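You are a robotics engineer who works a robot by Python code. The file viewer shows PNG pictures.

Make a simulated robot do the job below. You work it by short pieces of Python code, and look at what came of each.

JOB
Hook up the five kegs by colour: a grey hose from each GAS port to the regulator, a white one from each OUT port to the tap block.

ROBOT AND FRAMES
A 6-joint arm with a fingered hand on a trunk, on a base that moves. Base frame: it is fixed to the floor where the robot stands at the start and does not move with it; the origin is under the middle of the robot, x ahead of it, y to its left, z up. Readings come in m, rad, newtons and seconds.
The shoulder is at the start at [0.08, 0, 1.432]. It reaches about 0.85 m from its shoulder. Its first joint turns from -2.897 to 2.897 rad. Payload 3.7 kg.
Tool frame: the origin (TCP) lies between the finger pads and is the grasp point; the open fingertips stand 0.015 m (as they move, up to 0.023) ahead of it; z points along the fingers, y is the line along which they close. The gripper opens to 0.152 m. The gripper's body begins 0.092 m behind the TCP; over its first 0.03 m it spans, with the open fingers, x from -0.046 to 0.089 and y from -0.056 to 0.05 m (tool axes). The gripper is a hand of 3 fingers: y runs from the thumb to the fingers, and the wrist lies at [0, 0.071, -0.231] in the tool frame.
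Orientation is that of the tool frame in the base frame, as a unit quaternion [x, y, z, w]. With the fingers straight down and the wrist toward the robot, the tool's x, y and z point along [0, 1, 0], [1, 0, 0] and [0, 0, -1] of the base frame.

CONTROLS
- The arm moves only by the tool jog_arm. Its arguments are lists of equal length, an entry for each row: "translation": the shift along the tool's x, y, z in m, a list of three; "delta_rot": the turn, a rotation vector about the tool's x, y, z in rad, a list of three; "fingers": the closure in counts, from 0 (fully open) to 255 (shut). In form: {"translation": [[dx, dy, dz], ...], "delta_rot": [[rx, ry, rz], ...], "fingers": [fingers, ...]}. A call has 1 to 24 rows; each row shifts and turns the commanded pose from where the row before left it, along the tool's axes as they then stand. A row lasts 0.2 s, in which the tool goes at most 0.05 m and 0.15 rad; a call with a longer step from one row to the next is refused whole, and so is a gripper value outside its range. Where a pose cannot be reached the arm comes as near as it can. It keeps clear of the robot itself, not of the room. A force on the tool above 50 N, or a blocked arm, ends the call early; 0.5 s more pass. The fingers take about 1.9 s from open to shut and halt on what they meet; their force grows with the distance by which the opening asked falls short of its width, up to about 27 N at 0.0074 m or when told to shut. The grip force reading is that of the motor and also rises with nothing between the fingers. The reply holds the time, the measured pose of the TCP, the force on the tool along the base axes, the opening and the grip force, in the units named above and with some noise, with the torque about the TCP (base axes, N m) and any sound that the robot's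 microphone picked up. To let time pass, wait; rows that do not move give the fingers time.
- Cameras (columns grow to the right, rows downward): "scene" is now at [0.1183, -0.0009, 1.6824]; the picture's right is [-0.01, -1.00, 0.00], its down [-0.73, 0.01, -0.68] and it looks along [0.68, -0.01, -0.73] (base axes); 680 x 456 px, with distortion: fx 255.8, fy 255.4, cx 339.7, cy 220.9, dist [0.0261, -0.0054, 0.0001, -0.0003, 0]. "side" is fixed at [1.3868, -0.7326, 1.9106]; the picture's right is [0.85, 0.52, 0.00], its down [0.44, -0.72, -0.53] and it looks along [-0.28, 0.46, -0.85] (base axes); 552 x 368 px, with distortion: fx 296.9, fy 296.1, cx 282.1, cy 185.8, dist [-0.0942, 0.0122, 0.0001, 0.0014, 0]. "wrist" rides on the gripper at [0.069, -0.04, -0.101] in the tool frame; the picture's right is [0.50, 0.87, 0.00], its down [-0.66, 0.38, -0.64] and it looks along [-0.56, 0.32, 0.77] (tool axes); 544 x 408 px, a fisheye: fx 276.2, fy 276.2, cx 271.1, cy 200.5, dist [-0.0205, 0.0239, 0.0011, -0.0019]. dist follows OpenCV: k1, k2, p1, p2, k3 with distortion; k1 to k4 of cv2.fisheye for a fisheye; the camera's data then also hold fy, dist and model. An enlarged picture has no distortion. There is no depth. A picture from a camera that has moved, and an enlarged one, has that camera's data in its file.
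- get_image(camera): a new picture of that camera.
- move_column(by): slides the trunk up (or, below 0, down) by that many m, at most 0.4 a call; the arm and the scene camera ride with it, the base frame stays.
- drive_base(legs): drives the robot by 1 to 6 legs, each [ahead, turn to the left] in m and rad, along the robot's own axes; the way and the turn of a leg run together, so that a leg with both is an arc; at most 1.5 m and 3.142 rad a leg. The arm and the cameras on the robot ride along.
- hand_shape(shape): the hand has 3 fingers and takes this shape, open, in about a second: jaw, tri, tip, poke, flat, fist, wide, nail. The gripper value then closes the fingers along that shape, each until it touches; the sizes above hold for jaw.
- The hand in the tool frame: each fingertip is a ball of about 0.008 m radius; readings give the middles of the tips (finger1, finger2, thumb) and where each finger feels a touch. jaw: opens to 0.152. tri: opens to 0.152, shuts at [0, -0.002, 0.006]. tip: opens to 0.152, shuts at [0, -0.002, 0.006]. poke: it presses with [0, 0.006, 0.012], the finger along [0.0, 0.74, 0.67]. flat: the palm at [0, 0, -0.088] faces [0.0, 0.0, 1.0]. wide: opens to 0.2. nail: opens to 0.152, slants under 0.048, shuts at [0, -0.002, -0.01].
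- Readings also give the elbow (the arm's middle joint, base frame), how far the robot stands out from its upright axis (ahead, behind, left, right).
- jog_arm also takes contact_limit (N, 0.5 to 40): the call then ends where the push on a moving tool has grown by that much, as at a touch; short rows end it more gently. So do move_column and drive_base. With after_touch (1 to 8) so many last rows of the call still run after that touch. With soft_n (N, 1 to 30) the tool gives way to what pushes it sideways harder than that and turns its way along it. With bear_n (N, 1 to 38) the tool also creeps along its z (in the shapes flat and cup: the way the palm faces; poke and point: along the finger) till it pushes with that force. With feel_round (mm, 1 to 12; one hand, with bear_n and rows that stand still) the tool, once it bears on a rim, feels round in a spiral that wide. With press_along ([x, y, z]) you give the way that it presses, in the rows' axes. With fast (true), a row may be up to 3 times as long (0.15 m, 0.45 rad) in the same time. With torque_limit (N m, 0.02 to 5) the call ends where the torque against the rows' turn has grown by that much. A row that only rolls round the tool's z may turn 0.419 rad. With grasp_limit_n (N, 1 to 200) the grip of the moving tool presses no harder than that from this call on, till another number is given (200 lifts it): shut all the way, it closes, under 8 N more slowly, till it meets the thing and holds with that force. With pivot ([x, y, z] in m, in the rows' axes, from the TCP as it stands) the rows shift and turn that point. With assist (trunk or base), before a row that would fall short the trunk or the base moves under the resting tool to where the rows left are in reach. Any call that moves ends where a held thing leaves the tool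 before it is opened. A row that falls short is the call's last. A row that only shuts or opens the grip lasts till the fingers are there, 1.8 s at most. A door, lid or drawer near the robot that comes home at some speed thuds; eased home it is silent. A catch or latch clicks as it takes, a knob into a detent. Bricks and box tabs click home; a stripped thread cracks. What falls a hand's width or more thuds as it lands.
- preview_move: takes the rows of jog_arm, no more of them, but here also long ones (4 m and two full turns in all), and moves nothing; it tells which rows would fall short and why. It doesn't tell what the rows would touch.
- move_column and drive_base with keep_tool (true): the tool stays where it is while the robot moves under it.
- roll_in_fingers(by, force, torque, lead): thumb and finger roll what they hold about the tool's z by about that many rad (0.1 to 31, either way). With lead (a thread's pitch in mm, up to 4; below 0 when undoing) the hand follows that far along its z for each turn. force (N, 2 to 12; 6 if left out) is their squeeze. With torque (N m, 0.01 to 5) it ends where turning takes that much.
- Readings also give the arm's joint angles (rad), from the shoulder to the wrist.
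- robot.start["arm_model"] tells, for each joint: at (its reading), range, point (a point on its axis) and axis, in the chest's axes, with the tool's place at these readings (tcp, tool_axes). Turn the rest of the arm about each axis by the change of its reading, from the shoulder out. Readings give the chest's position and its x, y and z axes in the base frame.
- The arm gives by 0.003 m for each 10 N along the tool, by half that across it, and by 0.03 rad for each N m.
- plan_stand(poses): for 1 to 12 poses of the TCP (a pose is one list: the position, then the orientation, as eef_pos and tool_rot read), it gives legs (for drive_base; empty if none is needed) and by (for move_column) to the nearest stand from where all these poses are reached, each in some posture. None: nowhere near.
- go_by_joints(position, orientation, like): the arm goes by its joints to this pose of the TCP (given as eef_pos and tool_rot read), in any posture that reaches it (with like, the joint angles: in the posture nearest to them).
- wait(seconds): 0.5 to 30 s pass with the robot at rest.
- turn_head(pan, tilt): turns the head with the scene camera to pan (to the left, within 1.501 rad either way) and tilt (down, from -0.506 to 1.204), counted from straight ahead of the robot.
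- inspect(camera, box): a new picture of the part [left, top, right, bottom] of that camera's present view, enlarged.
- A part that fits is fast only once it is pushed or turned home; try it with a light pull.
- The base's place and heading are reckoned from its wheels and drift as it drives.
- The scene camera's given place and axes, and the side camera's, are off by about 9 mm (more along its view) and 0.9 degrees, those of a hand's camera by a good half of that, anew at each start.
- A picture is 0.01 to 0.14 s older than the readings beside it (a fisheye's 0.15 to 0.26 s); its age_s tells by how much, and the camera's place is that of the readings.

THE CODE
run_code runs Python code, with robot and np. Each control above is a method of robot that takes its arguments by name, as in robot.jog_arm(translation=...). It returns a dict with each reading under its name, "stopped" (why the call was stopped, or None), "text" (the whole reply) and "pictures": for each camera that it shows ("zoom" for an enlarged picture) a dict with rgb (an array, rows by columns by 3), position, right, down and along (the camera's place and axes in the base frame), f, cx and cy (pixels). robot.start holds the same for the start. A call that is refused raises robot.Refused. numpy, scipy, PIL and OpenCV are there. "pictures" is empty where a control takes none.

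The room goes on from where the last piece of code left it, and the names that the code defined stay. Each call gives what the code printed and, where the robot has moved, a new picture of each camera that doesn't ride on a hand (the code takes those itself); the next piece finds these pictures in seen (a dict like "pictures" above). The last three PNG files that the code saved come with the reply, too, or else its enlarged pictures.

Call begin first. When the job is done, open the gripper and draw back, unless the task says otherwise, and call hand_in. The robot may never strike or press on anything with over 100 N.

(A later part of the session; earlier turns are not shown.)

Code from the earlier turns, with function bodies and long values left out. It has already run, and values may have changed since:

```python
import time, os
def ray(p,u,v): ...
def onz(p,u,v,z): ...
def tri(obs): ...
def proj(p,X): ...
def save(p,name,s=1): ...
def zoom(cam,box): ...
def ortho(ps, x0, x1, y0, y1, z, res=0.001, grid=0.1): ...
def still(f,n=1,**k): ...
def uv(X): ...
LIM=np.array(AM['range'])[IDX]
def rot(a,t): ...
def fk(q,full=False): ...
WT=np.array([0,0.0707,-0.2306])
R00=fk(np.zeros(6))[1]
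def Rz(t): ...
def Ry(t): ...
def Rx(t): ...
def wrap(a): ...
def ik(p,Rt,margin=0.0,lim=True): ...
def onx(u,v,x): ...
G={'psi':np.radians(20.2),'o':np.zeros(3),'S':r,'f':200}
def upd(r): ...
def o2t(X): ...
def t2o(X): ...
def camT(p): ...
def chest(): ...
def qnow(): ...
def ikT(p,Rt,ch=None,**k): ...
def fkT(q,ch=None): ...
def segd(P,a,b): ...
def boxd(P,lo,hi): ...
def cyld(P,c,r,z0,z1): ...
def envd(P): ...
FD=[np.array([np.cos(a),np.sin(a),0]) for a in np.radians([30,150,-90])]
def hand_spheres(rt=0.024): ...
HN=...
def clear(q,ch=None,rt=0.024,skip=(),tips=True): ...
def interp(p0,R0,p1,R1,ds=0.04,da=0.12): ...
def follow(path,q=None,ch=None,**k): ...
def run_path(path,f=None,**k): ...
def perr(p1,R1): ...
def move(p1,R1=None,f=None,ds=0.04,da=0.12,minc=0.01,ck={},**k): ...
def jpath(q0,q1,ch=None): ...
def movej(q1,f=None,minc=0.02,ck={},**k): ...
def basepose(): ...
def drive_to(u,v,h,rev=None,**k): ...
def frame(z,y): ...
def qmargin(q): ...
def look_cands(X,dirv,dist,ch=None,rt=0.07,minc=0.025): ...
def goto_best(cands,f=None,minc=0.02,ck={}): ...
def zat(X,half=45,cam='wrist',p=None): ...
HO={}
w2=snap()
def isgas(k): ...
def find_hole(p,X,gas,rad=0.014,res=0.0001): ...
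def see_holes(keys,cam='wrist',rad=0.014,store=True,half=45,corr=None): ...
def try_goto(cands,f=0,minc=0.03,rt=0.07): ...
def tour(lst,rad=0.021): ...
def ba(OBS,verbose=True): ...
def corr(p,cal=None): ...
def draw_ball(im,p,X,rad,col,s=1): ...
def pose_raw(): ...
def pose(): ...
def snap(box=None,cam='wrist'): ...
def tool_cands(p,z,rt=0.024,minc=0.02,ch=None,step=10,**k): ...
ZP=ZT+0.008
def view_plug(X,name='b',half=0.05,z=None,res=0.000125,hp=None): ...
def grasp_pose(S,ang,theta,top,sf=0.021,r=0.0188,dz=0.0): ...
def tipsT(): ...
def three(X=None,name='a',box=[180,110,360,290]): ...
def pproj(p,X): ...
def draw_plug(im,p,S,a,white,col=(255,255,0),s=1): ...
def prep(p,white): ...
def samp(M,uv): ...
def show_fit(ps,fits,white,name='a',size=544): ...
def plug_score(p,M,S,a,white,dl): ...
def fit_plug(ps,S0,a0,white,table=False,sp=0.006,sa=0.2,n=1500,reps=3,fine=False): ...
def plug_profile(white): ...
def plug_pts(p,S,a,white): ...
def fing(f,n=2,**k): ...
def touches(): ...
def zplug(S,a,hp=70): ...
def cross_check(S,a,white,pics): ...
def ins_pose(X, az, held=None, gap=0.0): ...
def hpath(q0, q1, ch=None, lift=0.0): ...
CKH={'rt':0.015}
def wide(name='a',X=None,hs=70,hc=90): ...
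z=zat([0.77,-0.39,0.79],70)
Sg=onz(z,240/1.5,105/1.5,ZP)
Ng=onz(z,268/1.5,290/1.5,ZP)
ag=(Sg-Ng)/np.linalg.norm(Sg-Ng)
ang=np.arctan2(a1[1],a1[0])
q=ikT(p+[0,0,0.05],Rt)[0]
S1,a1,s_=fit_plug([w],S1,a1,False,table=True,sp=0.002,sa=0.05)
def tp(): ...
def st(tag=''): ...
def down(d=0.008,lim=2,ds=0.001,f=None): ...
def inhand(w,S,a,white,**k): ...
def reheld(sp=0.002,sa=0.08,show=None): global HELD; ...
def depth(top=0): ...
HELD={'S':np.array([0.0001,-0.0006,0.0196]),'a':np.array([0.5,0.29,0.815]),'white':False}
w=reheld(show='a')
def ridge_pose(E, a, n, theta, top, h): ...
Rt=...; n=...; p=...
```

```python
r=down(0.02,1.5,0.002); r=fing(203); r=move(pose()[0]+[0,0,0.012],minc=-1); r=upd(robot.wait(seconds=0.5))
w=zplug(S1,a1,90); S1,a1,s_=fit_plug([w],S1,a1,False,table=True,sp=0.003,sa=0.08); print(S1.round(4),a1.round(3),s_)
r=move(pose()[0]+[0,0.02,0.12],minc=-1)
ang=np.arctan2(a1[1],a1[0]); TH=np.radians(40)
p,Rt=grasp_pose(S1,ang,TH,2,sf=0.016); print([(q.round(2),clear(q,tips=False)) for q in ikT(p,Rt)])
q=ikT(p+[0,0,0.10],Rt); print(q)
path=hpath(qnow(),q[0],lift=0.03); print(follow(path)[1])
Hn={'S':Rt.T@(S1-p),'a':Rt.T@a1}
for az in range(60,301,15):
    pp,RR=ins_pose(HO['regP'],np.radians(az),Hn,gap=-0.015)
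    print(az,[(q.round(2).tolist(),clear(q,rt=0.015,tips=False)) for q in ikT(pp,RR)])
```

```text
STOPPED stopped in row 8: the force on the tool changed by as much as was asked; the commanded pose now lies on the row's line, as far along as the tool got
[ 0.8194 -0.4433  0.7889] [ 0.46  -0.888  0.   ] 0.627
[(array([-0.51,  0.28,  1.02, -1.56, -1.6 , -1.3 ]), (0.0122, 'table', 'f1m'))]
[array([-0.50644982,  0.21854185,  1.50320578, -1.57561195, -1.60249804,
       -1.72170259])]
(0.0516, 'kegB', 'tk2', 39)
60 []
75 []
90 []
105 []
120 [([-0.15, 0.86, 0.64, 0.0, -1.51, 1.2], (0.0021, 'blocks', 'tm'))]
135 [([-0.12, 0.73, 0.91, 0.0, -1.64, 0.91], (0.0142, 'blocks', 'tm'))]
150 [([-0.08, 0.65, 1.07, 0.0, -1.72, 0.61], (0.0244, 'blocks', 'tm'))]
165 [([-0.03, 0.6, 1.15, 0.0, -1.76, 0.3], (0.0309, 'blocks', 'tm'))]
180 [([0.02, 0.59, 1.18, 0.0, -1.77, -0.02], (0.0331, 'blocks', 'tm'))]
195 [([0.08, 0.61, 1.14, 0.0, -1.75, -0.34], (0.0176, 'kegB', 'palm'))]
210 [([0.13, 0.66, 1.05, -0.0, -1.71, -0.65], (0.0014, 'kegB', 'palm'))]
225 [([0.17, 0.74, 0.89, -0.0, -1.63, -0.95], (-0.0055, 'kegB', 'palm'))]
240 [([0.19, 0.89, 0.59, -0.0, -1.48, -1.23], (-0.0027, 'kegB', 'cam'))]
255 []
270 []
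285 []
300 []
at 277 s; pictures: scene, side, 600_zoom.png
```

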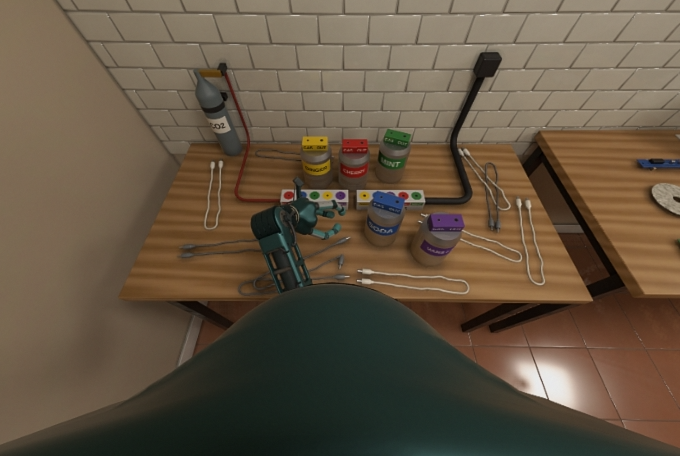

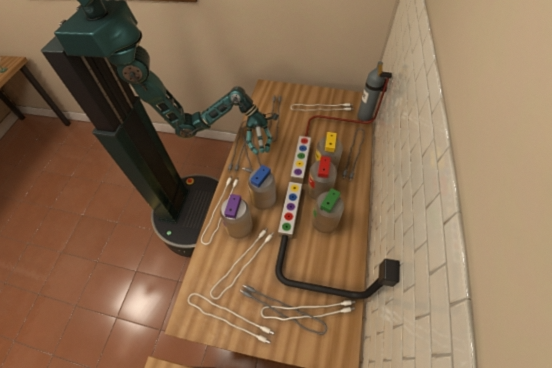

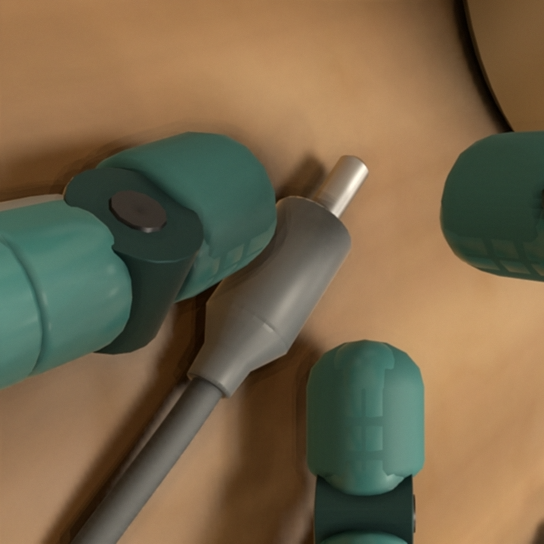

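```python
def quiet_down(d=0.008,lim=2,ds=0.001,f=None):
    import io,contextlib
    with contextlib.redirect_stdout(io.StringIO()): r=down(d,lim,ds,f)
    return r
def settle(t=0.5): return upd(robot.wait(seconds=t))
def hover_fit(S,a,white,top=2,th=35,sf=0.017,h=0.02,show=None,sp=0.004,sa=0.1):
    p,Rt=grasp_pose(S,np.arctan2(a[1],a[0]),np.radians(th),top,sf=sf)
    move(p+[0,0,h],Rt,minc=-0.001,ck={'tips':False},ds=0.02); settle()
    w=zplug(S,a,90); S,a,s_=fit_plug([w],[S[0],S[1],ZP],a,white,table=True,sp=sp,sa=sa); print('plug',S.round(4),round(float(np.degrees(np.arctan2(a[1],a[0]))),1),s_)
    if show: show_fit([w],[(S,a)],white,show,size=400)
    return S,a,s_
def pinch(S,a,white,top=2,th=35,sf=0.017,force=7,spread=False,lift=0.015):
    global HELD
    G['top']=top
    p,Rt=grasp_pose(S,np.arctan2(a[1],a[0]),np.radians(th),top,sf=sf)
    if G['f']!=203: fing(203)
    move(p+[0,0,0.016],Rt,minc=-1)
    if spread:
        quiet_down(0.005,1.5,0.002); fing(155); fing(203); move(p+[0,0,0.012],Rt,minc=-1)
    quiet_down(pose()[0][2]-p[2]+0.002,2,0.002); st('203')
    fing(214); quiet_down(0.008,2); st('214')
    fing(221); quiet_down(0.005,2); st('221')
    move(pose()[0]+[0,0,-0.001],f=255,ds=0.0005,minc=-1,grasp_limit_n=force); fing(255,3)
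    quiet_down(0.004,5); st('pressed')
    pp,RR=pose(); HELD={'S':RR.T@(np.array([S[0],S[1],ZP])-pp),'a':RR.T@a,'white':white}
    move(pose()[0]+[0,0,lift],ds=0.003,minc=-1); settle(); st('lifted')
r=run_path(path); print(qnow())
S1,a1,_=hover_fit(S1,a1,False,show='a')
pinch(S1,a1,False)
reheld(show='b'); print(depth(2))
```

```text
[-0.506  0.218  1.501 -1.578 -1.6   -1.717]
plug [ 0.8185 -0.4427  0.7891] -63.0 0.589
203 z 0.8026 tipz [0.7896 0.7892 0.8182] r [0.023  0.0233 0.0239] tz [0.0054 0.0068 0.0069] [False, False, False] chord None 0.0298 0.1 [-0.2, -0.4, 0.1]
214 z 0.8009 tipz [0.7894 0.7901 0.8141] r [0.0199 0.0189 0.0209] tz [0.0057 0.0054 0.0068] [False, True, False] chord None 0.025 0.1 [-0.7, 0.1, 0.8]
221 z 0.7995 tipz [0.7903 0.7905 0.809 ] r [0.0163 0.0158 0.0141] tz [0.0048 0.0039 0.0035] [True, True, False] chord 16.2 0.0225 6.6 [-0.7, -0.7, 1.2]
pressed z 0.7982 tipz [0.7892 0.7896 0.8067] r [0.0154 0.0148 0.012 ] tz [0.0046 0.0046 0.0023] [True, True, False] chord 14.0 0.0217 7.1 [-0.5, 0.0, 2.9]
lifted z 0.8128 tipz [0.8031 0.8041 0.8213] r [0.0157 0.0157 0.012 ] tz [0.0059 0.0041 0.0023] [True, True, False] chord 15.7 0.0218 6.7 [1.2, -0.2, 0.4]
inhand [ 0.6  0.1 19.9] [ 0.021 -0.609  0.793] th 37.6 0.572
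(np.float64(-3.0), np.float64(16.5))
at 307 s; pictures: scene, side, a.png, b.png
```

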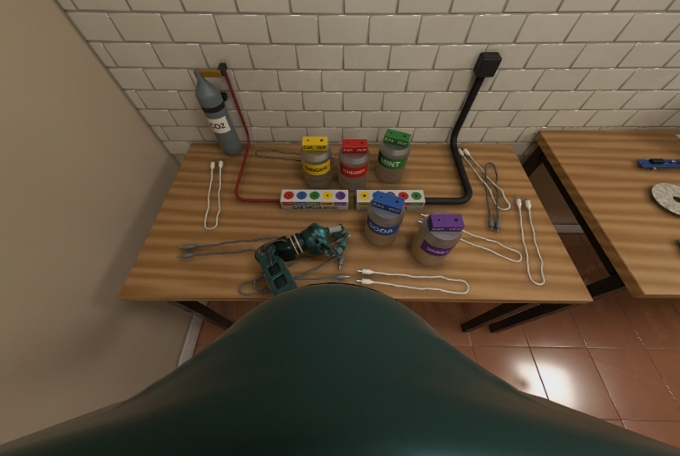

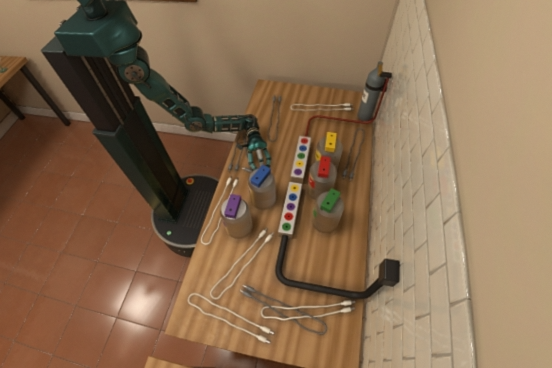

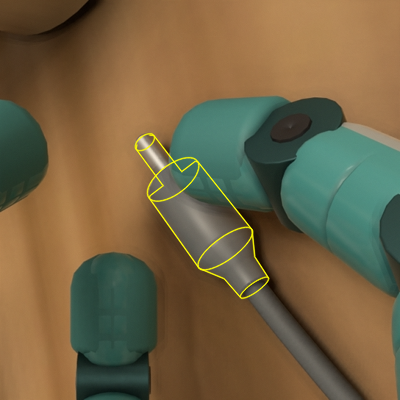

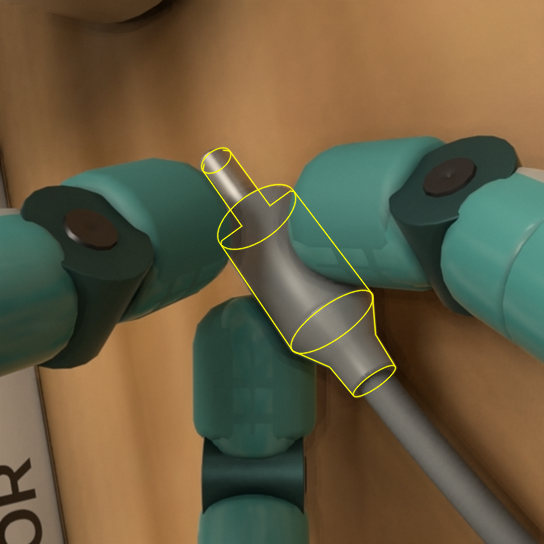

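```python
r=move(pose()[0]+[0,0.02,0.06],ds=0.012,minc=-1); st('up')
p,Rt=ins_pose(np.array([0.88,-0.38,0.86]),np.radians(170)); q1=ikT(p,Rt); print(q1)
path=hpath(qnow(),q1[0]); qs,wv=follow(path,**CKH); print(len(path),wv)
n=len(path)
for seg in (path[:n//3],path[n//3:2*n//3],path[2*n//3:]):
    r=run_path(seg); st('turn')
    if r['stopped']: break
    settle(); reheld(); print(depth(2))
wide('a'); reheld(show='b')
```

```text
up z 0.8721 tipz [0.8623 0.8634 0.8806] r [0.0157 0.0157 0.012 ] tz [0.0059 0.0041 0.0023] [True, True, False] chord 15.9 0.0218 7.5 [-0.4, 0.6, -1.2]
[]
Traceback (most recent call last):
  File "code43", line 4, in <module>
    path=hpath(qnow(),q1[0]); qs,wv=follow(path,**CKH); print(len(path),wv)
                      ~~^^^
IndexError: list index out of range
at 311 s; pictures: scene, side
```

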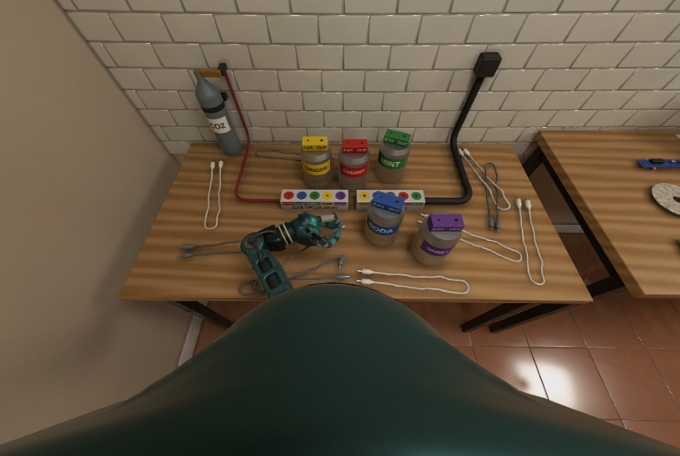

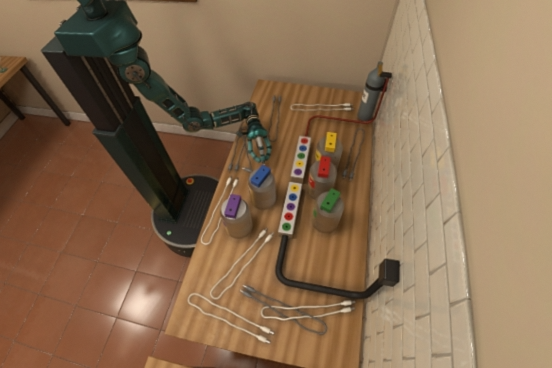

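```python
p,Rt=ins_pose(HO['regP'],np.radians(170),gap=0.03); q1=ikT(p,Rt); print(q1)
path=hpath(qnow(),q1[0],lift=0.01); qs,wv=follow(path,**CKH); print(len(path),wv)
assert qs is not None and wv[0]>0.01
n=len(path)
for seg in (path[:n//3],path[n//3:2*n//3],path[2*n//3:]):
    r=run_path(seg); st('turn')
    if r['stopped']: break
    settle(); reheld(); print(depth(2))
wide('a'); reheld(show='b')
```

```text
[array([-0.01601158,  0.65397538,  1.25237685, -0.01479519, -1.95223754,
        0.16213041])]
29 ('limit', 18, array([-0.17,  0.51,  1.47, -0.6 , -2.02, -0.55]))
Traceback (most recent call last):
  File "code44", line 4, in <module>
    assert qs is not None and wv[0]>0.01
           ^^^^^^^^^^^^^^^^^^^^^^^^^^^^^
AssertionError
at 311 s; pictures: none, as the robot has not moved
```

```python
path,qs=jpath(qnow(),q1[0]); print(min(clear(q,**CKH) for q in qs)); print(np.array([x[0] for x in path[::3]]).round(3))
assert min(clear(q,**CKH) for q in qs)[0]>0.015
n=len(path)
for seg in (path[:n//3],path[n//3:2*n//3],path[2*n//3:]):
    r=run_path(seg); st('turn')
    if r['stopped']: break
    settle(); reheld(); print(depth(2))
wide('a'); reheld(show='b')
```

```text
(0.0081, 'blocks', 'f1tip')
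[[ 0.815 -0.41   0.864]
 [ 0.832 -0.407  0.845]
 [ 0.85  -0.403  0.833]
 [ 0.868 -0.399  0.828]
 [ 0.887 -0.397  0.829]
 [ 0.905 -0.398  0.834]
 [ 0.922 -0.401  0.844]
 [ 0.937 -0.406  0.857]
 [ 0.951 -0.415  0.874]
 [ 0.961 -0.424  0.891]]
Traceback (most recent call last):
  File "code45", line 3, in <module>
    assert min(clear(q,**CKH) for q in qs)[0]>0.015
           ^^^^^^^^^^^^^^^^^^^^^^^^^^^^^^^^^^^^^^^^
AssertionError
at 311 s; pictures: none, as the robot has not moved
```

```python
def fk_many(Q,ch=None):
    c,C=ch or chest(); Q=np.atleast_2d(Q); n=len(Q)
    def RZ(t): M=np.zeros((n,3,3)); M[:,0,0]=M[:,1,1]=np.cos(t); M[:,1,0]=np.sin(t); M[:,0,1]=-np.sin(t); M[:,2,2]=1; return M
    def RY(t): M=np.zeros((n,3,3)); M[:,0,0]=M[:,2,2]=np.cos(t); M[:,0,2]=np.sin(t); M[:,2,0]=-np.sin(t); M[:,1,1]=1; return M
    A=C@RZ(-Q[:,0])@RY(-Q[:,1]); sh=c+C@np.array([0.08,0,0]); el=sh+A@np.array([0.035,0,-0.3413]); B=A@RY(-Q[:,2]); f0=el+B@np.array([-0.035,0,-0.0837]); W=el+B@np.array([-0.035,0,-0.2617])
    Rt=B@RZ(-Q[:,3])@RY(-Q[:,4])@RZ(-Q[:,5])@R00; p=W-Rt@WT
    return p,Rt,np.broadcast_to(sh,(n,3)),el,f0,W
def clear_many(Q,ch=None,rt=0.024,held=None,tips=True,skip=(),names=False):
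    p,Rt,sh,el,f0,W=fk_many(Q,ch); H=hand_spheres(rt); nm=list(HN)
    if not tips: H=H.copy(); H[[0,1,6,7,12,13],3]=-1
    if held is not None: H=np.vstack([H,[*(held['S']+held['a']*0.012),0.004],[*(held['S']-held['a']*0.006),0.008]]); nm+=['pin','plug']
    P=[np.einsum('nij,kj->nki',Rt,H[:,:3])+p[:,None]]; ra=[H[:,3]]; t=np.linspace(0,1,4)[None,:,None]
    for a,b,rr,n_ in ((sh,el,0.055,'upper'),(el,f0,0.055,'elbow'),(f0,W,0.045,'fore')):
        P.append(a[:,None]+(b-a)[:,None]*t); ra.append(np.full(4,rr)); nm+=[n_]*4
    P=np.concatenate(P,1); ra=np.concatenate(ra); D=envd(P.reshape(-1,3))
    # own column (behind the base centre)
    c,C=ch or chest(); L=(P.reshape(-1,3)-c)@C; dc=boxd(L,(-0.24,-0.12,-2),(-0.04,0.12,0.1)).reshape(len(Q),-1); dc[:,len(H):len(H)+4]=1; D['self']=dc.ravel()
    ks=[k for k in D if k not in skip]; A=np.stack([D[k].reshape(len(Q),-1)-ra for k in ks],1)
    if names:
        i=np.unravel_index(A.argmin(),A.shape); return round(float(A.min()),4),ks[i[1]],nm[i[2]],int(i[0])
    return A.reshape(len(Q),-1).min(1)
def bez(q0,q1,d1,d2,n):
    t=np.linspace(0,1,n)[:,None]; return q0+(q1-q0)*t+d1*np.sin(np.pi*t)+d2*np.sin(2*np.pi*t)
def plan(q1,q0=None,want=0.04,anchor=None,slack=0.46,zmin=None,ch=None,iters=10,**ck):
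    q0=qnow() if q0 is None else q0; q1=np.array(q1); rg=np.random.default_rng(0); n=25; t=np.linspace(0,1,n)
    ce=clear_many(np.array([q0,q1]),ch,**ck); need=np.minimum(want,np.minimum(ce[0]+t*0.25,ce[1]+(1-t)*0.25)-0.002)
    mu=np.zeros(12); sig=np.array([.2,.25,.3,.3,.25,.2]*2)*np.repeat([1,0.5],6); best=None
    for it in range(iters):
        X=mu+sig*rg.standard_normal((60,12)); X[0]=mu
        if best is not None: X[1]=best[1]
        Q=np.array([bez(q0,q1,x[:6],x[6:],n) for x in X]); Qf=Q.reshape(-1,6)
        c=clear_many(Qf,ch,**ck).reshape(len(X),n); p=fk_many(Qf,ch)[0].reshape(len(X),n,3)
        lo=np.minimum(LIM[:,0]+0.04,np.minimum(q0,q1)); hi=np.maximum(LIM[:,1]-0.04,np.maximum(q0,q1)); lo[2]=min(0.4,q0[2],q1[2])
        viol=np.maximum(lo-Q,0).sum((1,2))+np.maximum(Q-hi,0).sum((1,2))
        s5=np.sign(q0[4]); viol+=np.maximum(min(0.25,abs(q0[4]),abs(q1[4]))-s5*Q[...,4],0).sum(1)
        cost=np.linalg.norm(np.diff(p,axis=1),axis=2).sum(1)+0.12*np.linalg.norm(np.diff(Q,axis=1),axis=2).sum(1)+8*np.maximum(need-c,0).sum(1)+30*np.maximum(need-c,0).max(1)+10*viol
        if anchor is not None: cost+=10*np.maximum(np.linalg.norm(p-anchor,axis=2)-slack,0).sum(1)
        if zmin is not None: cost+=3*np.maximum(np.minimum(zmin,np.minimum(p[0,0,2]+t*0.6,p[0,-1,2]+(1-t)*0.6))-p[...,2],0).sum(1)
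        i=np.argsort(cost)[:8]; best=(cost[i[0]],X[i[0]].copy(),viol[i[0]]); mu=X[i].mean(0); sig=0.6*sig+0.4*X[i].std(0)*1.0
    x=best[1]; Q=bez(q0,q1,x[:6],x[6:],400); Q=np.clip(Q,LIM[:,0]+0.005,LIM[:,1]-0.005)
    return Q,clear_many(Q[::4],ch,names=True,**ck),round(float(best[2]),3)
def qpath(Q,ds=0.02,da=0.07):
    p,Rt=fk_many(Q)[:2]; out=[]; j=0
    for i in range(1,len(Q)):
        if np.linalg.norm(p[i]-p[j])>ds or np.arccos(np.clip((np.trace(Rt[j].T@Rt[i])-1)/2,-1,1))>da or np.abs(Q[i]-Q[j]).max()>0.13 or i==len(Q)-1: out.append((p[i],Rt[i])); j=i
    return out
print(fk_many(qnow())[0],fkT(qnow())[0])
t0=time.time(); Q,c,v=plan(q1[0],rt=0.016,held=HELD); print(c,v,time.time()-t0); path=qpath(Q); print(np.array([x[0] for x in path[::3]]).round(3))
assert c[0]>0.02 and v<0.05
n=len(path)
for seg in (path[:n//3],path[n//3:2*n//3],path[2*n//3:]):
    r=run_path(seg); st('turn')
    if r['stopped']: break
    settle(); reheld(); print(depth(2))
wide('a'); reheld(show='b')
```

```text
[[ 0.80996055 -0.40965668  0.872238  ]] [ 0.80994406 -0.40967073  0.8723613 ]
(0.0268, 'blocks', 'pin', 99) 0.0 1.8372645378112793
[[ 0.819 -0.402  0.872]
 [ 0.844 -0.381  0.875]
 [ 0.868 -0.363  0.884]
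 [ 0.889 -0.353  0.896]
 [ 0.905 -0.356  0.91 ]
 [ 0.915 -0.369  0.92 ]
 [ 0.923 -0.383  0.925]
 [ 0.934 -0.391  0.925]
 [ 0.945 -0.398  0.922]
 [ 0.954 -0.404  0.916]
 [ 0.961 -0.41   0.908]
 [ 0.963 -0.417  0.9  ]
 [ 0.961 -0.424  0.891]]
turn z 0.906 tipz [0.8907 0.9094 0.908 ] r [0.0157 0.0157 0.012 ] tz [0.0059 0.0041 0.0023] [True, True, False] chord 16.5 0.0217 7.4 [-0.5, 0.4, 0.0]
inhand [-1.7  6.4 18.2] [-0.369 -0.336  0.867] th 29.9 0.386
(np.float64(-3.7), np.float64(13.3))
turn z 0.9238 tipz [0.9178 0.9307 0.9163] r [0.0137 0.0148 0.0112] tz [0.0035 0.0044 0.0037] [True, True, False] chord 13.0 0.0176 7.2 [0.0, 0.7, 0.2]
inhand [-1.6  6.3 22.1] [-0.331 -0.325  0.886] th 27.7 0.36
(np.float64(-4.7), np.float64(16.9))
turn z 0.8912 tipz [0.8922 0.8918 0.8815] r [0.0137 0.0147 0.0112] tz [0.0035 0.0053 0.0037] [True, True, False] chord 13.7 0.0176 7.0 [-0.4, 0.3, -0.3]
inhand [-2.1  6.7 23.1] [-0.323 -0.337  0.884] th 27.8 0.344
(np.float64(-5.9), np.float64(17.2))
inhand [-3.5  7.2 25.3] [-0.319 -0.334  0.887] th 27.5 0.344
at 328 s; pictures: scene, side, a.png, b.png
```

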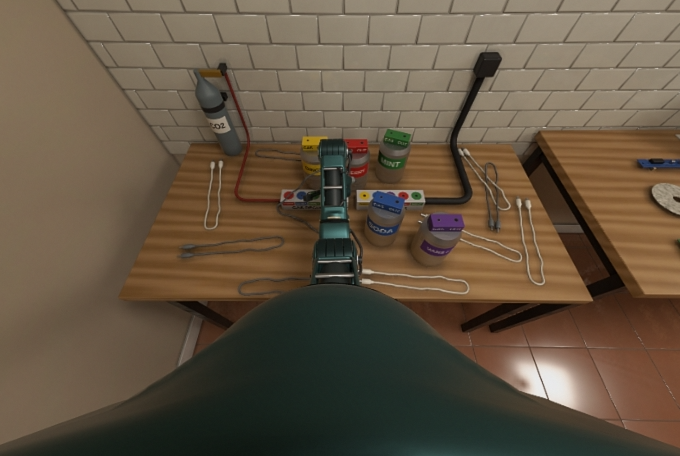

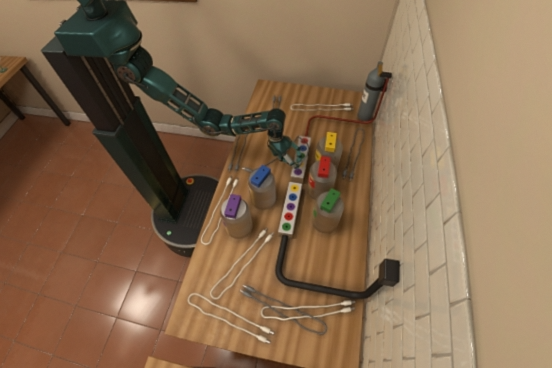

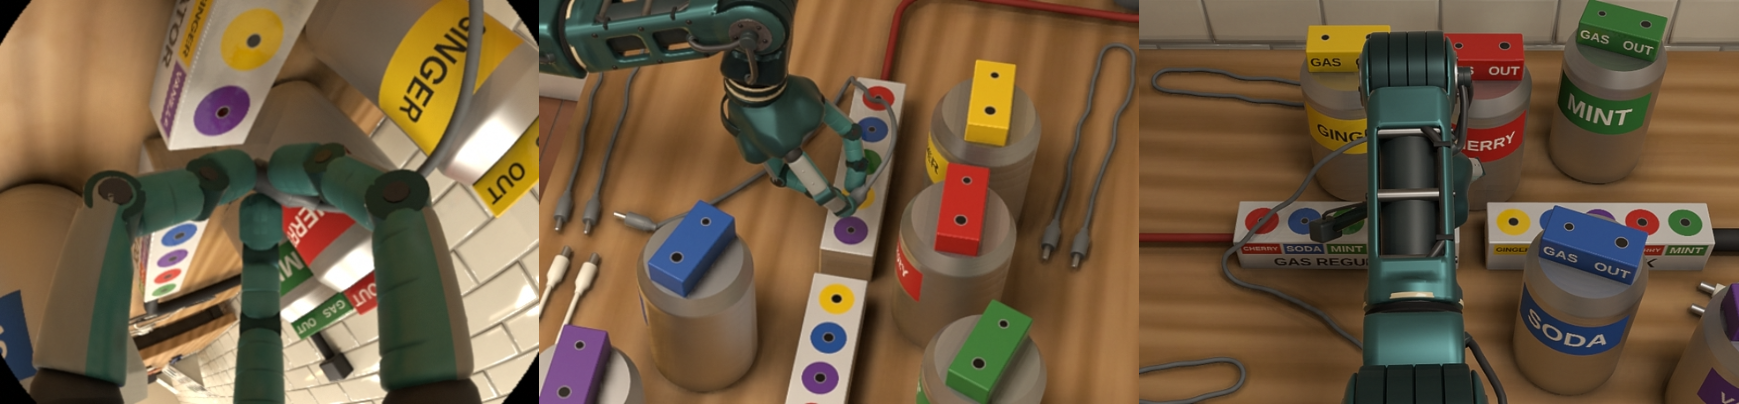

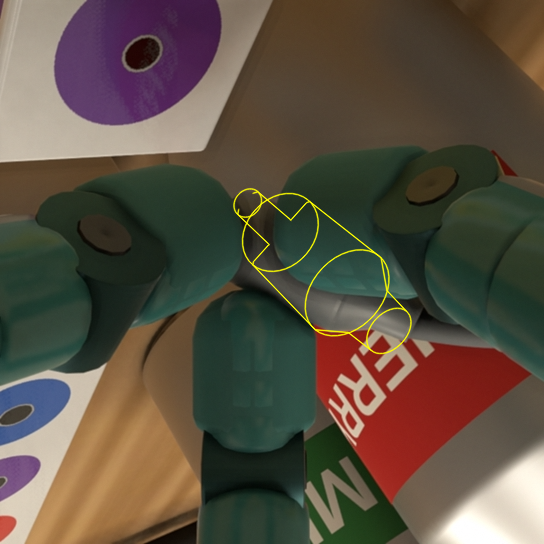

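```python
three(name='a')
back=qpath(Q[::-1]); n=len(back)
for seg in (back[:n//2],back[n//2:]):
    r=run_path(seg); st('back')
    if r['stopped']: break
settle(); three(name='b'); wide('c')
```

```text
back z 0.9254 tipz [0.9159 0.9316 0.9213] r [0.0137 0.0136 0.0112] tz [0.0035 0.0034 0.0037] [True, True, False] chord 14.1 0.0176 7.0 [0.0, -0.5, 0.1]
back z 0.874 tipz [0.8667 0.8666 0.881 ] r [0.0137 0.0136 0.0112] tz [0.0035 0.0034 0.0037] [True, True, False] chord 13.0 0.0178 7.0 [-0.4, 0.3, 0.1]
at 340 s; pictures: scene, side, a.png, b.png, c.png
```

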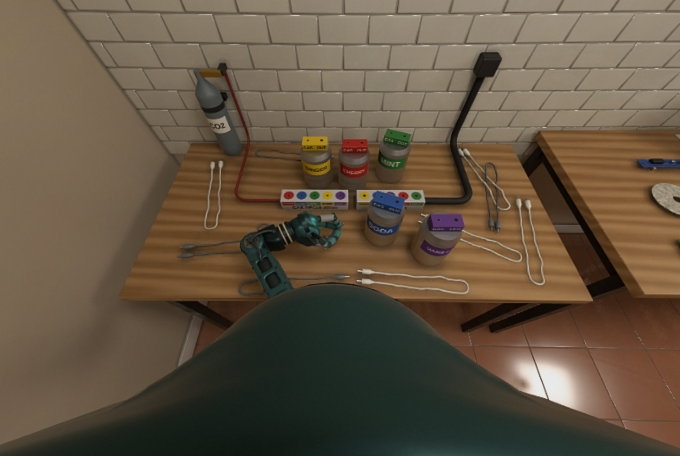

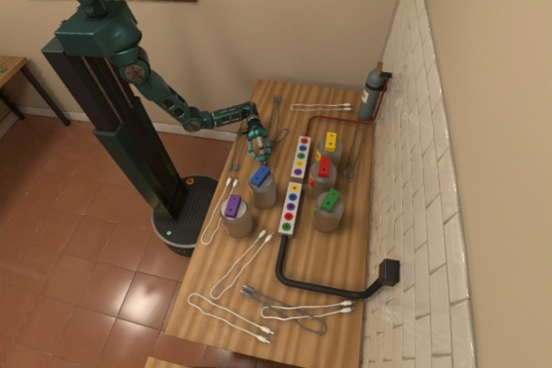

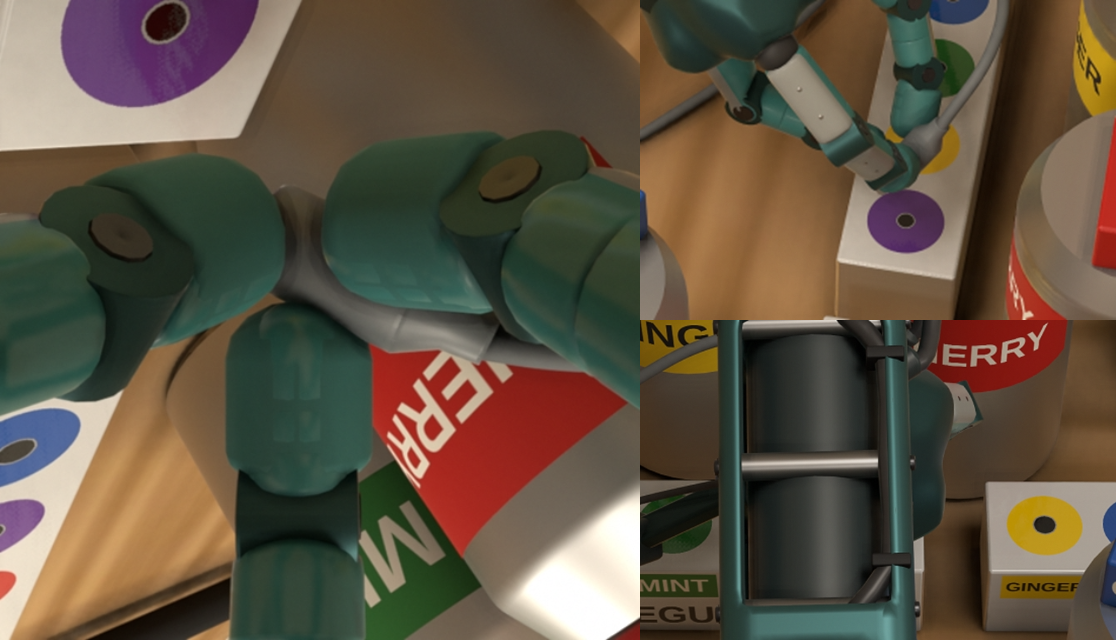

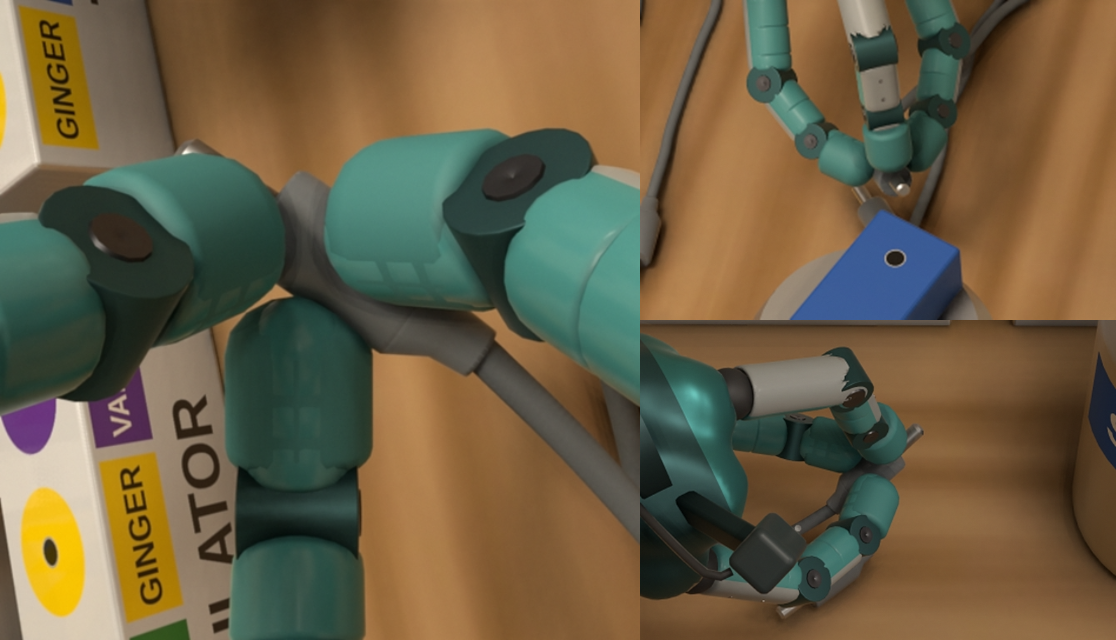

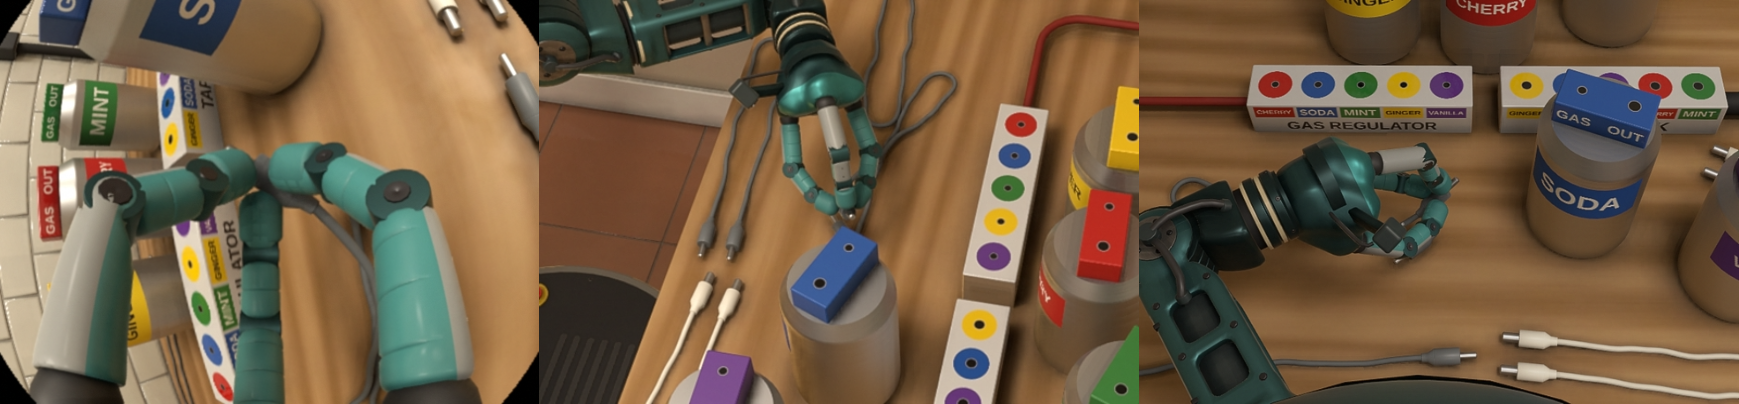

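```python
p,Rt=pose(); r=move([p[0]-0.01,p[1]+0.02,0.83],ds=0.012,minc=-1); r=quiet_down(0.03,1.0,0.002); st('down'); r=fing(190); r=move(pose()[0]+[0,0,0.03],minc=-1); r=fing(0); r=move(pose()[0]+[0,0,0.06],minc=-1)
def go(cands,f=None,minc=0.015,tries=4,ds=0.035,da=0.11,run=True,**ck):
    q0=qnow(); cands=[q for q in cands if np.sign(q[4])==np.sign(q0[4])]; cands=sorted(cands,key=lambda q:np.abs(q-q0).sum()); info=[]
    for q in cands[:tries]:
        Q,c,v=plan(q,**ck); ce=min(clear_many(np.array([q0,q]),**{k:ck[k] for k in ck if k in('rt','held','tips','skip')})); info.append((c,v))
        if c[0]>min(minc,ce-0.004) and v<0.1:
            G['Q']=Q
            return run_path(qpath(Q,ds,da),f,**G.get('kw',{})) if run else Q
    raise Exception('no way %s'%info)
c=look_cands([0.80,-0.30,0.79],[0,0,-1],0.30); r=go(c,rt=0.08); settle(); w=snap(); save(w,'a',2)
save(ortho([w],0.62,1.02,-0.55,0.0,ZP,0.0005,0.05),'b')
for ph in (30,45):
  for sg,v_ in ((-1,-0.36),(1,-0.26)):
    n=np.array([-np.sin(np.radians(ph)),0,np.cos(np.radians(ph))])
    p,Rt=ridge_pose([0.948,v_,0.8303],[0,sg,0],n,np.radians(35),2,0.002); print(ph,sg,[(q.round(2),clear(q,tips=False,rt=0.016)) for q in ikT(p,Rt)],[q.round(2) for q in ikT(p,Rt,lim=False)][:2])
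```

```text
STOPPED stopped in row 5: the held thing left the tool; the commanded pose is now the measured one
down z 0.8214 tipz [0.8141 0.8135 0.8283] r [0.0137 0.0132 0.0112] tz [0.0035 0.0042 0.0037] [True, True, False] chord 13.7 0.0179 6.9 [0.1, -0.8, -0.6]
30 -1 [] []
30 1 [] []
45 -1 [] []
45 1 [] []
at 351 s; pictures: scene, side, a.png, b.png
```

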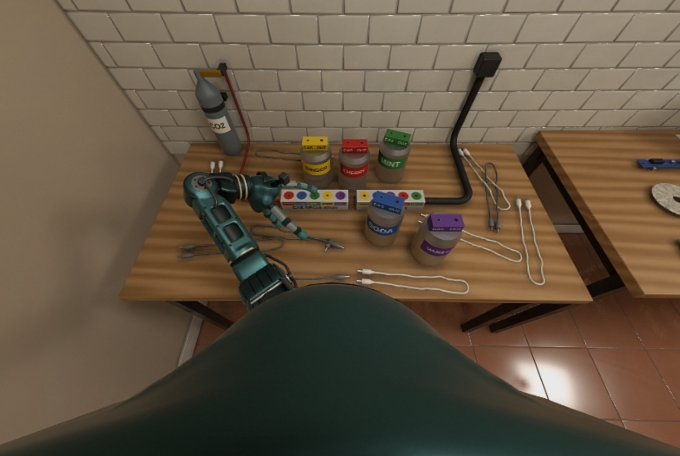

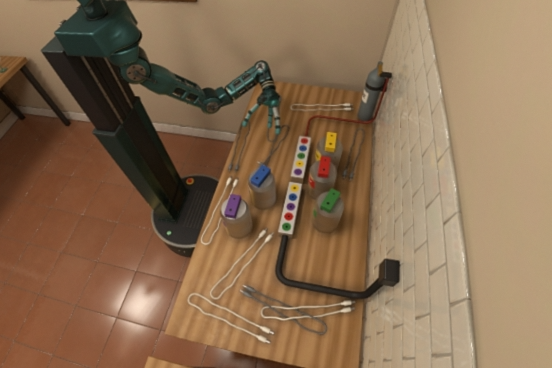

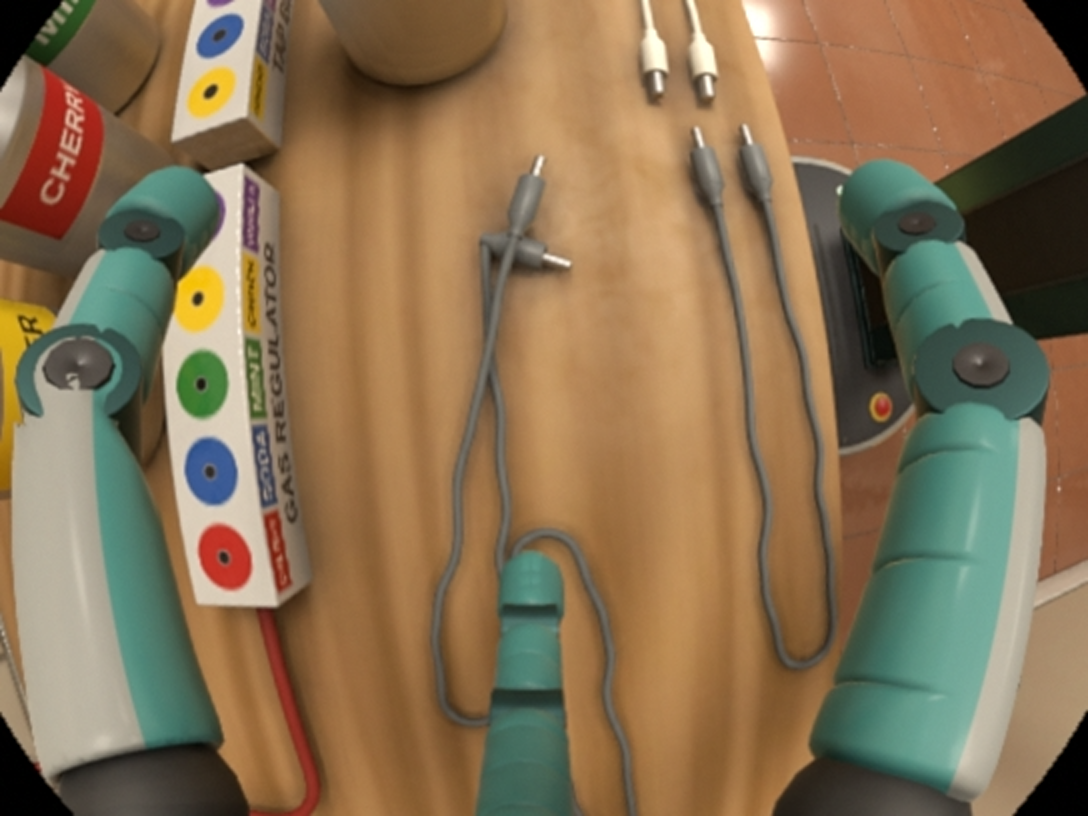

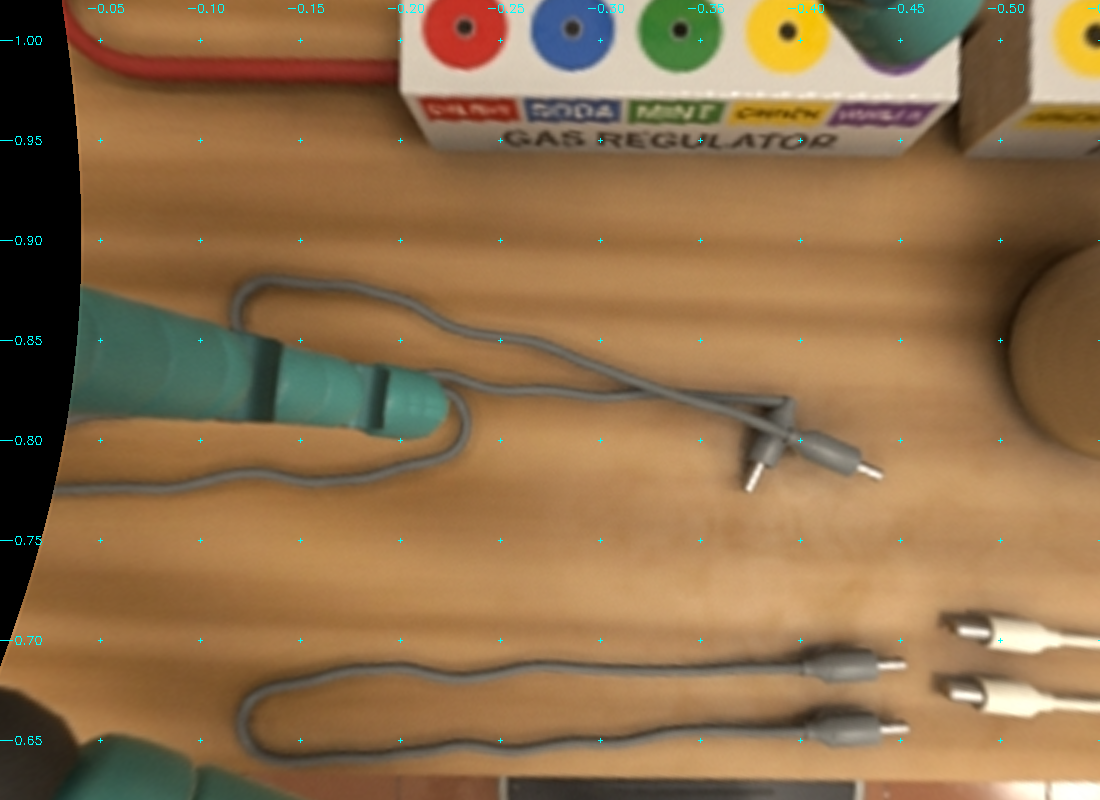

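```python
z1_=zplug([0.79,-0.425,0.795],[-0.4,-0.9,0],45)
S1,a1,s_=fit_plug([z1_],[0.789,-0.428,0.793],[-0.4,-0.9,-0.15],False,sp=0.005,sa=0.2); print(S1.round(4),a1.round(3),s_)
c=look_cands([0.79,-0.42,0.79],[0.7,-0.3,-0.7],0.22); r=go(c,rt=0.08); settle()
z2_=zplug(S1,a1,60)
S2,a2,s_=fit_plug([z2_],S1,a1,False,sp=0.004,sa=0.2); print(S2.round(4),a2.round(3),s_)
S1,a1,s_=fit_plug([z1_,z2_],S2,a2,False,sp=0.002,sa=0.1); print(S1.round(4),a1.round(3),s_)
show_fit([z1_,z2_],[(S1,a1)]*2,False)
def grasp_pose3(S,a,theta,top,sf=0.018,depth=0.0,r=0.0165,roll=0.0):
    a=np.array(a,float); n=np.array([0,0,1.])-a*a[2]; n/=np.linalg.norm(n); n=rot(a,roll)@n
    z=a*np.cos(theta)-n*np.sin(theta); w=a*np.sin(theta)+n*np.cos(theta)
    Wm=np.stack([w,np.cross(z,w),z],1); d=FD[top]; Tm=np.stack([d,np.cross([0,0,1.],d),[0,0,1.]],1); Rt=Wm@Tm.T
    return np.array(S)-a*sf-n*depth-0.0055*z+0.5*r*w,Rt
for top in (0,2):
  for th in (20,30,40):
    p,Rt=grasp_pose3(S1,a1,np.radians(th),top,depth=0.005); print(top,th,[(q.round(2),clear(q,tips=False,rt=0.02)) for q in ikT(p,Rt)])
```

```text
[ 0.7878 -0.4236  0.7926] [-0.402 -0.914 -0.046] 0.63
[ 0.8066 -0.4295  0.7765] [-0.321 -0.932 -0.168] 0.427
[ 0.7888 -0.4218  0.7929] [-0.384 -0.919 -0.094] 0.53
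0 20 []
0 30 [(array([-0.42,  0.54,  0.86, -0.8 , -1.39, -3.  ]), (0.0098, 'table', 'tm'))]
0 40 []
2 20 []
2 30 []
2 40 []
at 359 s; pictures: scene, side, a.png
```

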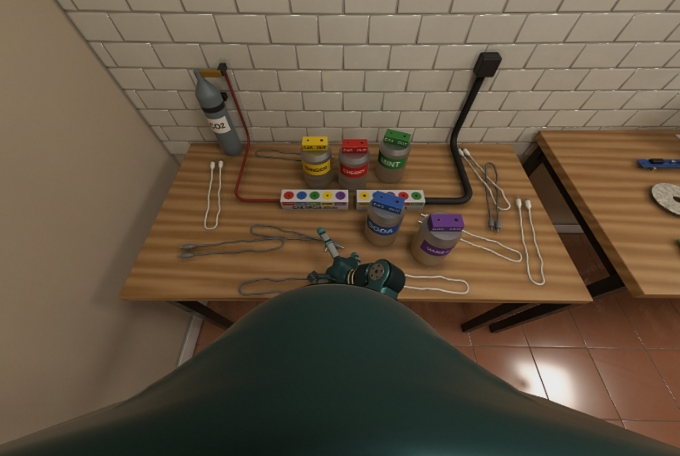

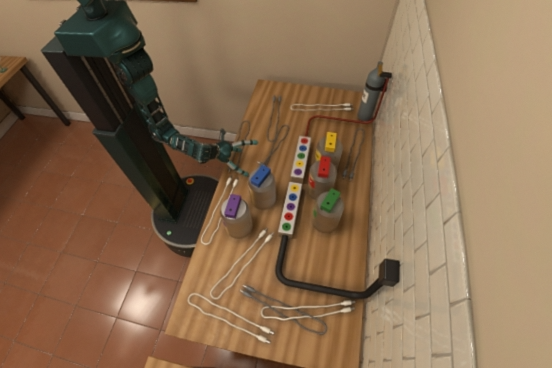

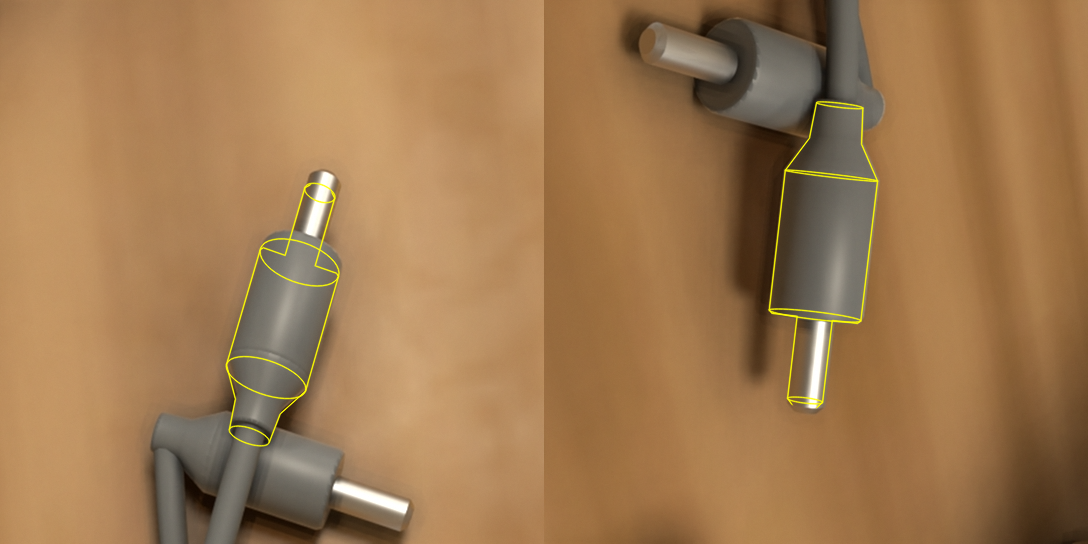

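```python
def mkch(u,v,z,h=0.0): return np.array([u,v,z]),Rz(h)
def qscore(q):
    m=np.minimum(q-LIM[:,0],LIM[:,1]-q); return min(m[0],m[1],m[3],m[4],m[5],LIM[2,1]-q[2],(q[2]-0.45)*0.7,abs(q[4])-0.2)
def best_q(opts,ch,minc=0.008,**ck):
    best=(-9,None,None)
    for i,(p,Rt) in enumerate(opts):
        for q in ikT(p,Rt,ch):
            if q[4]>0: continue
            s=qscore(q)
            if s>best[0]:
                c=clear_many(q[None],ch,**ck)[0]; s=min(s,s+(c-minc)*30)
                if s>best[0]: best=(s,q,i)
    return best
def best_stand(groups,us=np.arange(0.25,0.61,0.05),vs=np.arange(-0.85,-0.04,0.05),zs=np.arange(1.18,1.49,0.05),top=6,**ck):
    out=[]; b=basepose(); ck.setdefault('tips',False); ck.setdefault('rt',0.016)
    for u in us:
        for v in vs:
            for z in zs:
                ch=mkch(u,v,z); s=9; qs=[]
                for g in groups:
                    sc,q,i=best_q(g,ch,**ck); s=min(s,sc); qs.append((q,i))
                    if s<0: break
                if s>=0: out.append((s,round(u,3),round(v,3),round(z,3),qs))
    out.sort(key=lambda x:-x[0])
    for o in out[:top]: print(round(o[0],2),o[1:4],[(q.round(1).tolist(),i) for q,i in o[4]])
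    return out
t0=time.time()
g1=[grasp_pose3(S1,a1,np.radians(30),2,depth=0.005)]
Hn={'S':np.array([0,-0.004,0.019]),'a':np.array([0,-0.45,0.893])}
g2=[ins_pose(HO['regP'],np.radians(az),Hn,gap=-0.0) for az in (120,140,160,180)]
o=best_stand([g1,g2]); print(time.time()-t0)
g1=[grasp_pose3(S1,a1,np.radians(30),0,depth=0.005)]
Hn={'S':np.array([0.003,0.002,0.019]),'a':np.array([0.39,0.225,0.893])}
g2=[ins_pose(HO['regP'],np.radians(az),Hn,gap=-0.0) for az in (120,140,160,180)]
o=best_stand([g1,g2]); print(time.time()-t0)
```

```text
0.2 (np.float64(0.55), np.float64(-0.05), np.float64(1.38)) [([0.5, 0.2, 0.8, -1.7, -1.5, -1.0], 0), ([0.9, 0.6, 1.1, -0.2, -1.8, -0.9], 3)]
0.16 (np.float64(0.6), np.float64(-0.15), np.float64(1.43)) [([0.2, 0.1, 0.7, -1.5, -1.8, -0.7], 0), ([0.8, 0.2, 1.5, -0.2, -1.8, -0.9], 3)]
0.14 (np.float64(0.45), np.float64(-0.05), np.float64(1.33)) [([0.4, 0.4, 0.7, -1.6, -1.6, -1.1], 0), ([0.7, 0.8, 0.8, -0.1, -1.8, -0.4], 2)]
0.14 (np.float64(0.6), np.float64(-0.05), np.float64(1.38)) [([0.6, 0.0, 1.0, -1.8, -1.4, -1.0], 0), ([1.0, 0.5, 1.3, -0.2, -1.9, -1.0], 3)]
0.11 (np.float64(0.5), np.float64(-0.1), np.float64(1.38)) [([0.3, 0.3, 0.6, -1.6, -1.7, -0.9], 0), ([0.8, 0.6, 1.1, -0.2, -1.8, -0.8], 3)]
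0.11 (np.float64(0.5), np.float64(-0.05), np.float64(1.33)) [([0.4, 0.2, 1.0, -1.7, -1.6, -1.2], 0), ([0.8, 0.7, 1.0, -0.2, -1.9, -0.9], 3)]
0.669783353805542
0.76 (np.float64(0.45), np.float64(-0.05), np.float64(1.28)) [([0.6, 0.1, 1.7, -0.4, -1.1, 2.2], 0), ([0.7, 0.4, 1.5, -0.4, -1.0, -2.2], 2)]
0.73 (np.float64(0.5), np.float64(-0.05), np.float64(1.28)) [([0.7, -0.0, 1.8, -0.3, -1.1, 2.1], 0), ([0.6, 0.4, 1.7, -0.7, -1.3, -1.9], 1)]
0.71 (np.float64(0.4), np.float64(-0.05), np.float64(1.23)) [([0.5, 0.2, 1.7, -0.4, -1.2, 2.2], 0), ([0.6, 0.6, 1.5, -0.4, -1.1, -2.2], 2)]
0.7 (np.float64(0.55), np.float64(-0.1), np.float64(1.33)) [([0.6, -0.2, 1.8, -0.4, -0.9, 2.2], 0), ([0.6, 0.1, 1.8, -0.7, -1.2, -1.8], 1)]
0.69 (np.float64(0.45), np.float64(-0.05), np.float64(1.23)) [([0.6, 0.1, 1.9, -0.4, -1.3, 2.1], 0), ([0.7, 0.5, 1.7, -0.4, -1.2, -2.3], 2)]
0.69 (np.float64(0.5), np.float64(-0.05), np.float64(1.33)) [([0.7, -0.0, 1.6, -0.4, -0.9, 2.2], 0), ([0.6, 0.3, 1.5, -0.7, -1.1, -1.8], 1)]
4.614757776260376
at 359 s; pictures: none, as the robot has not moved
```

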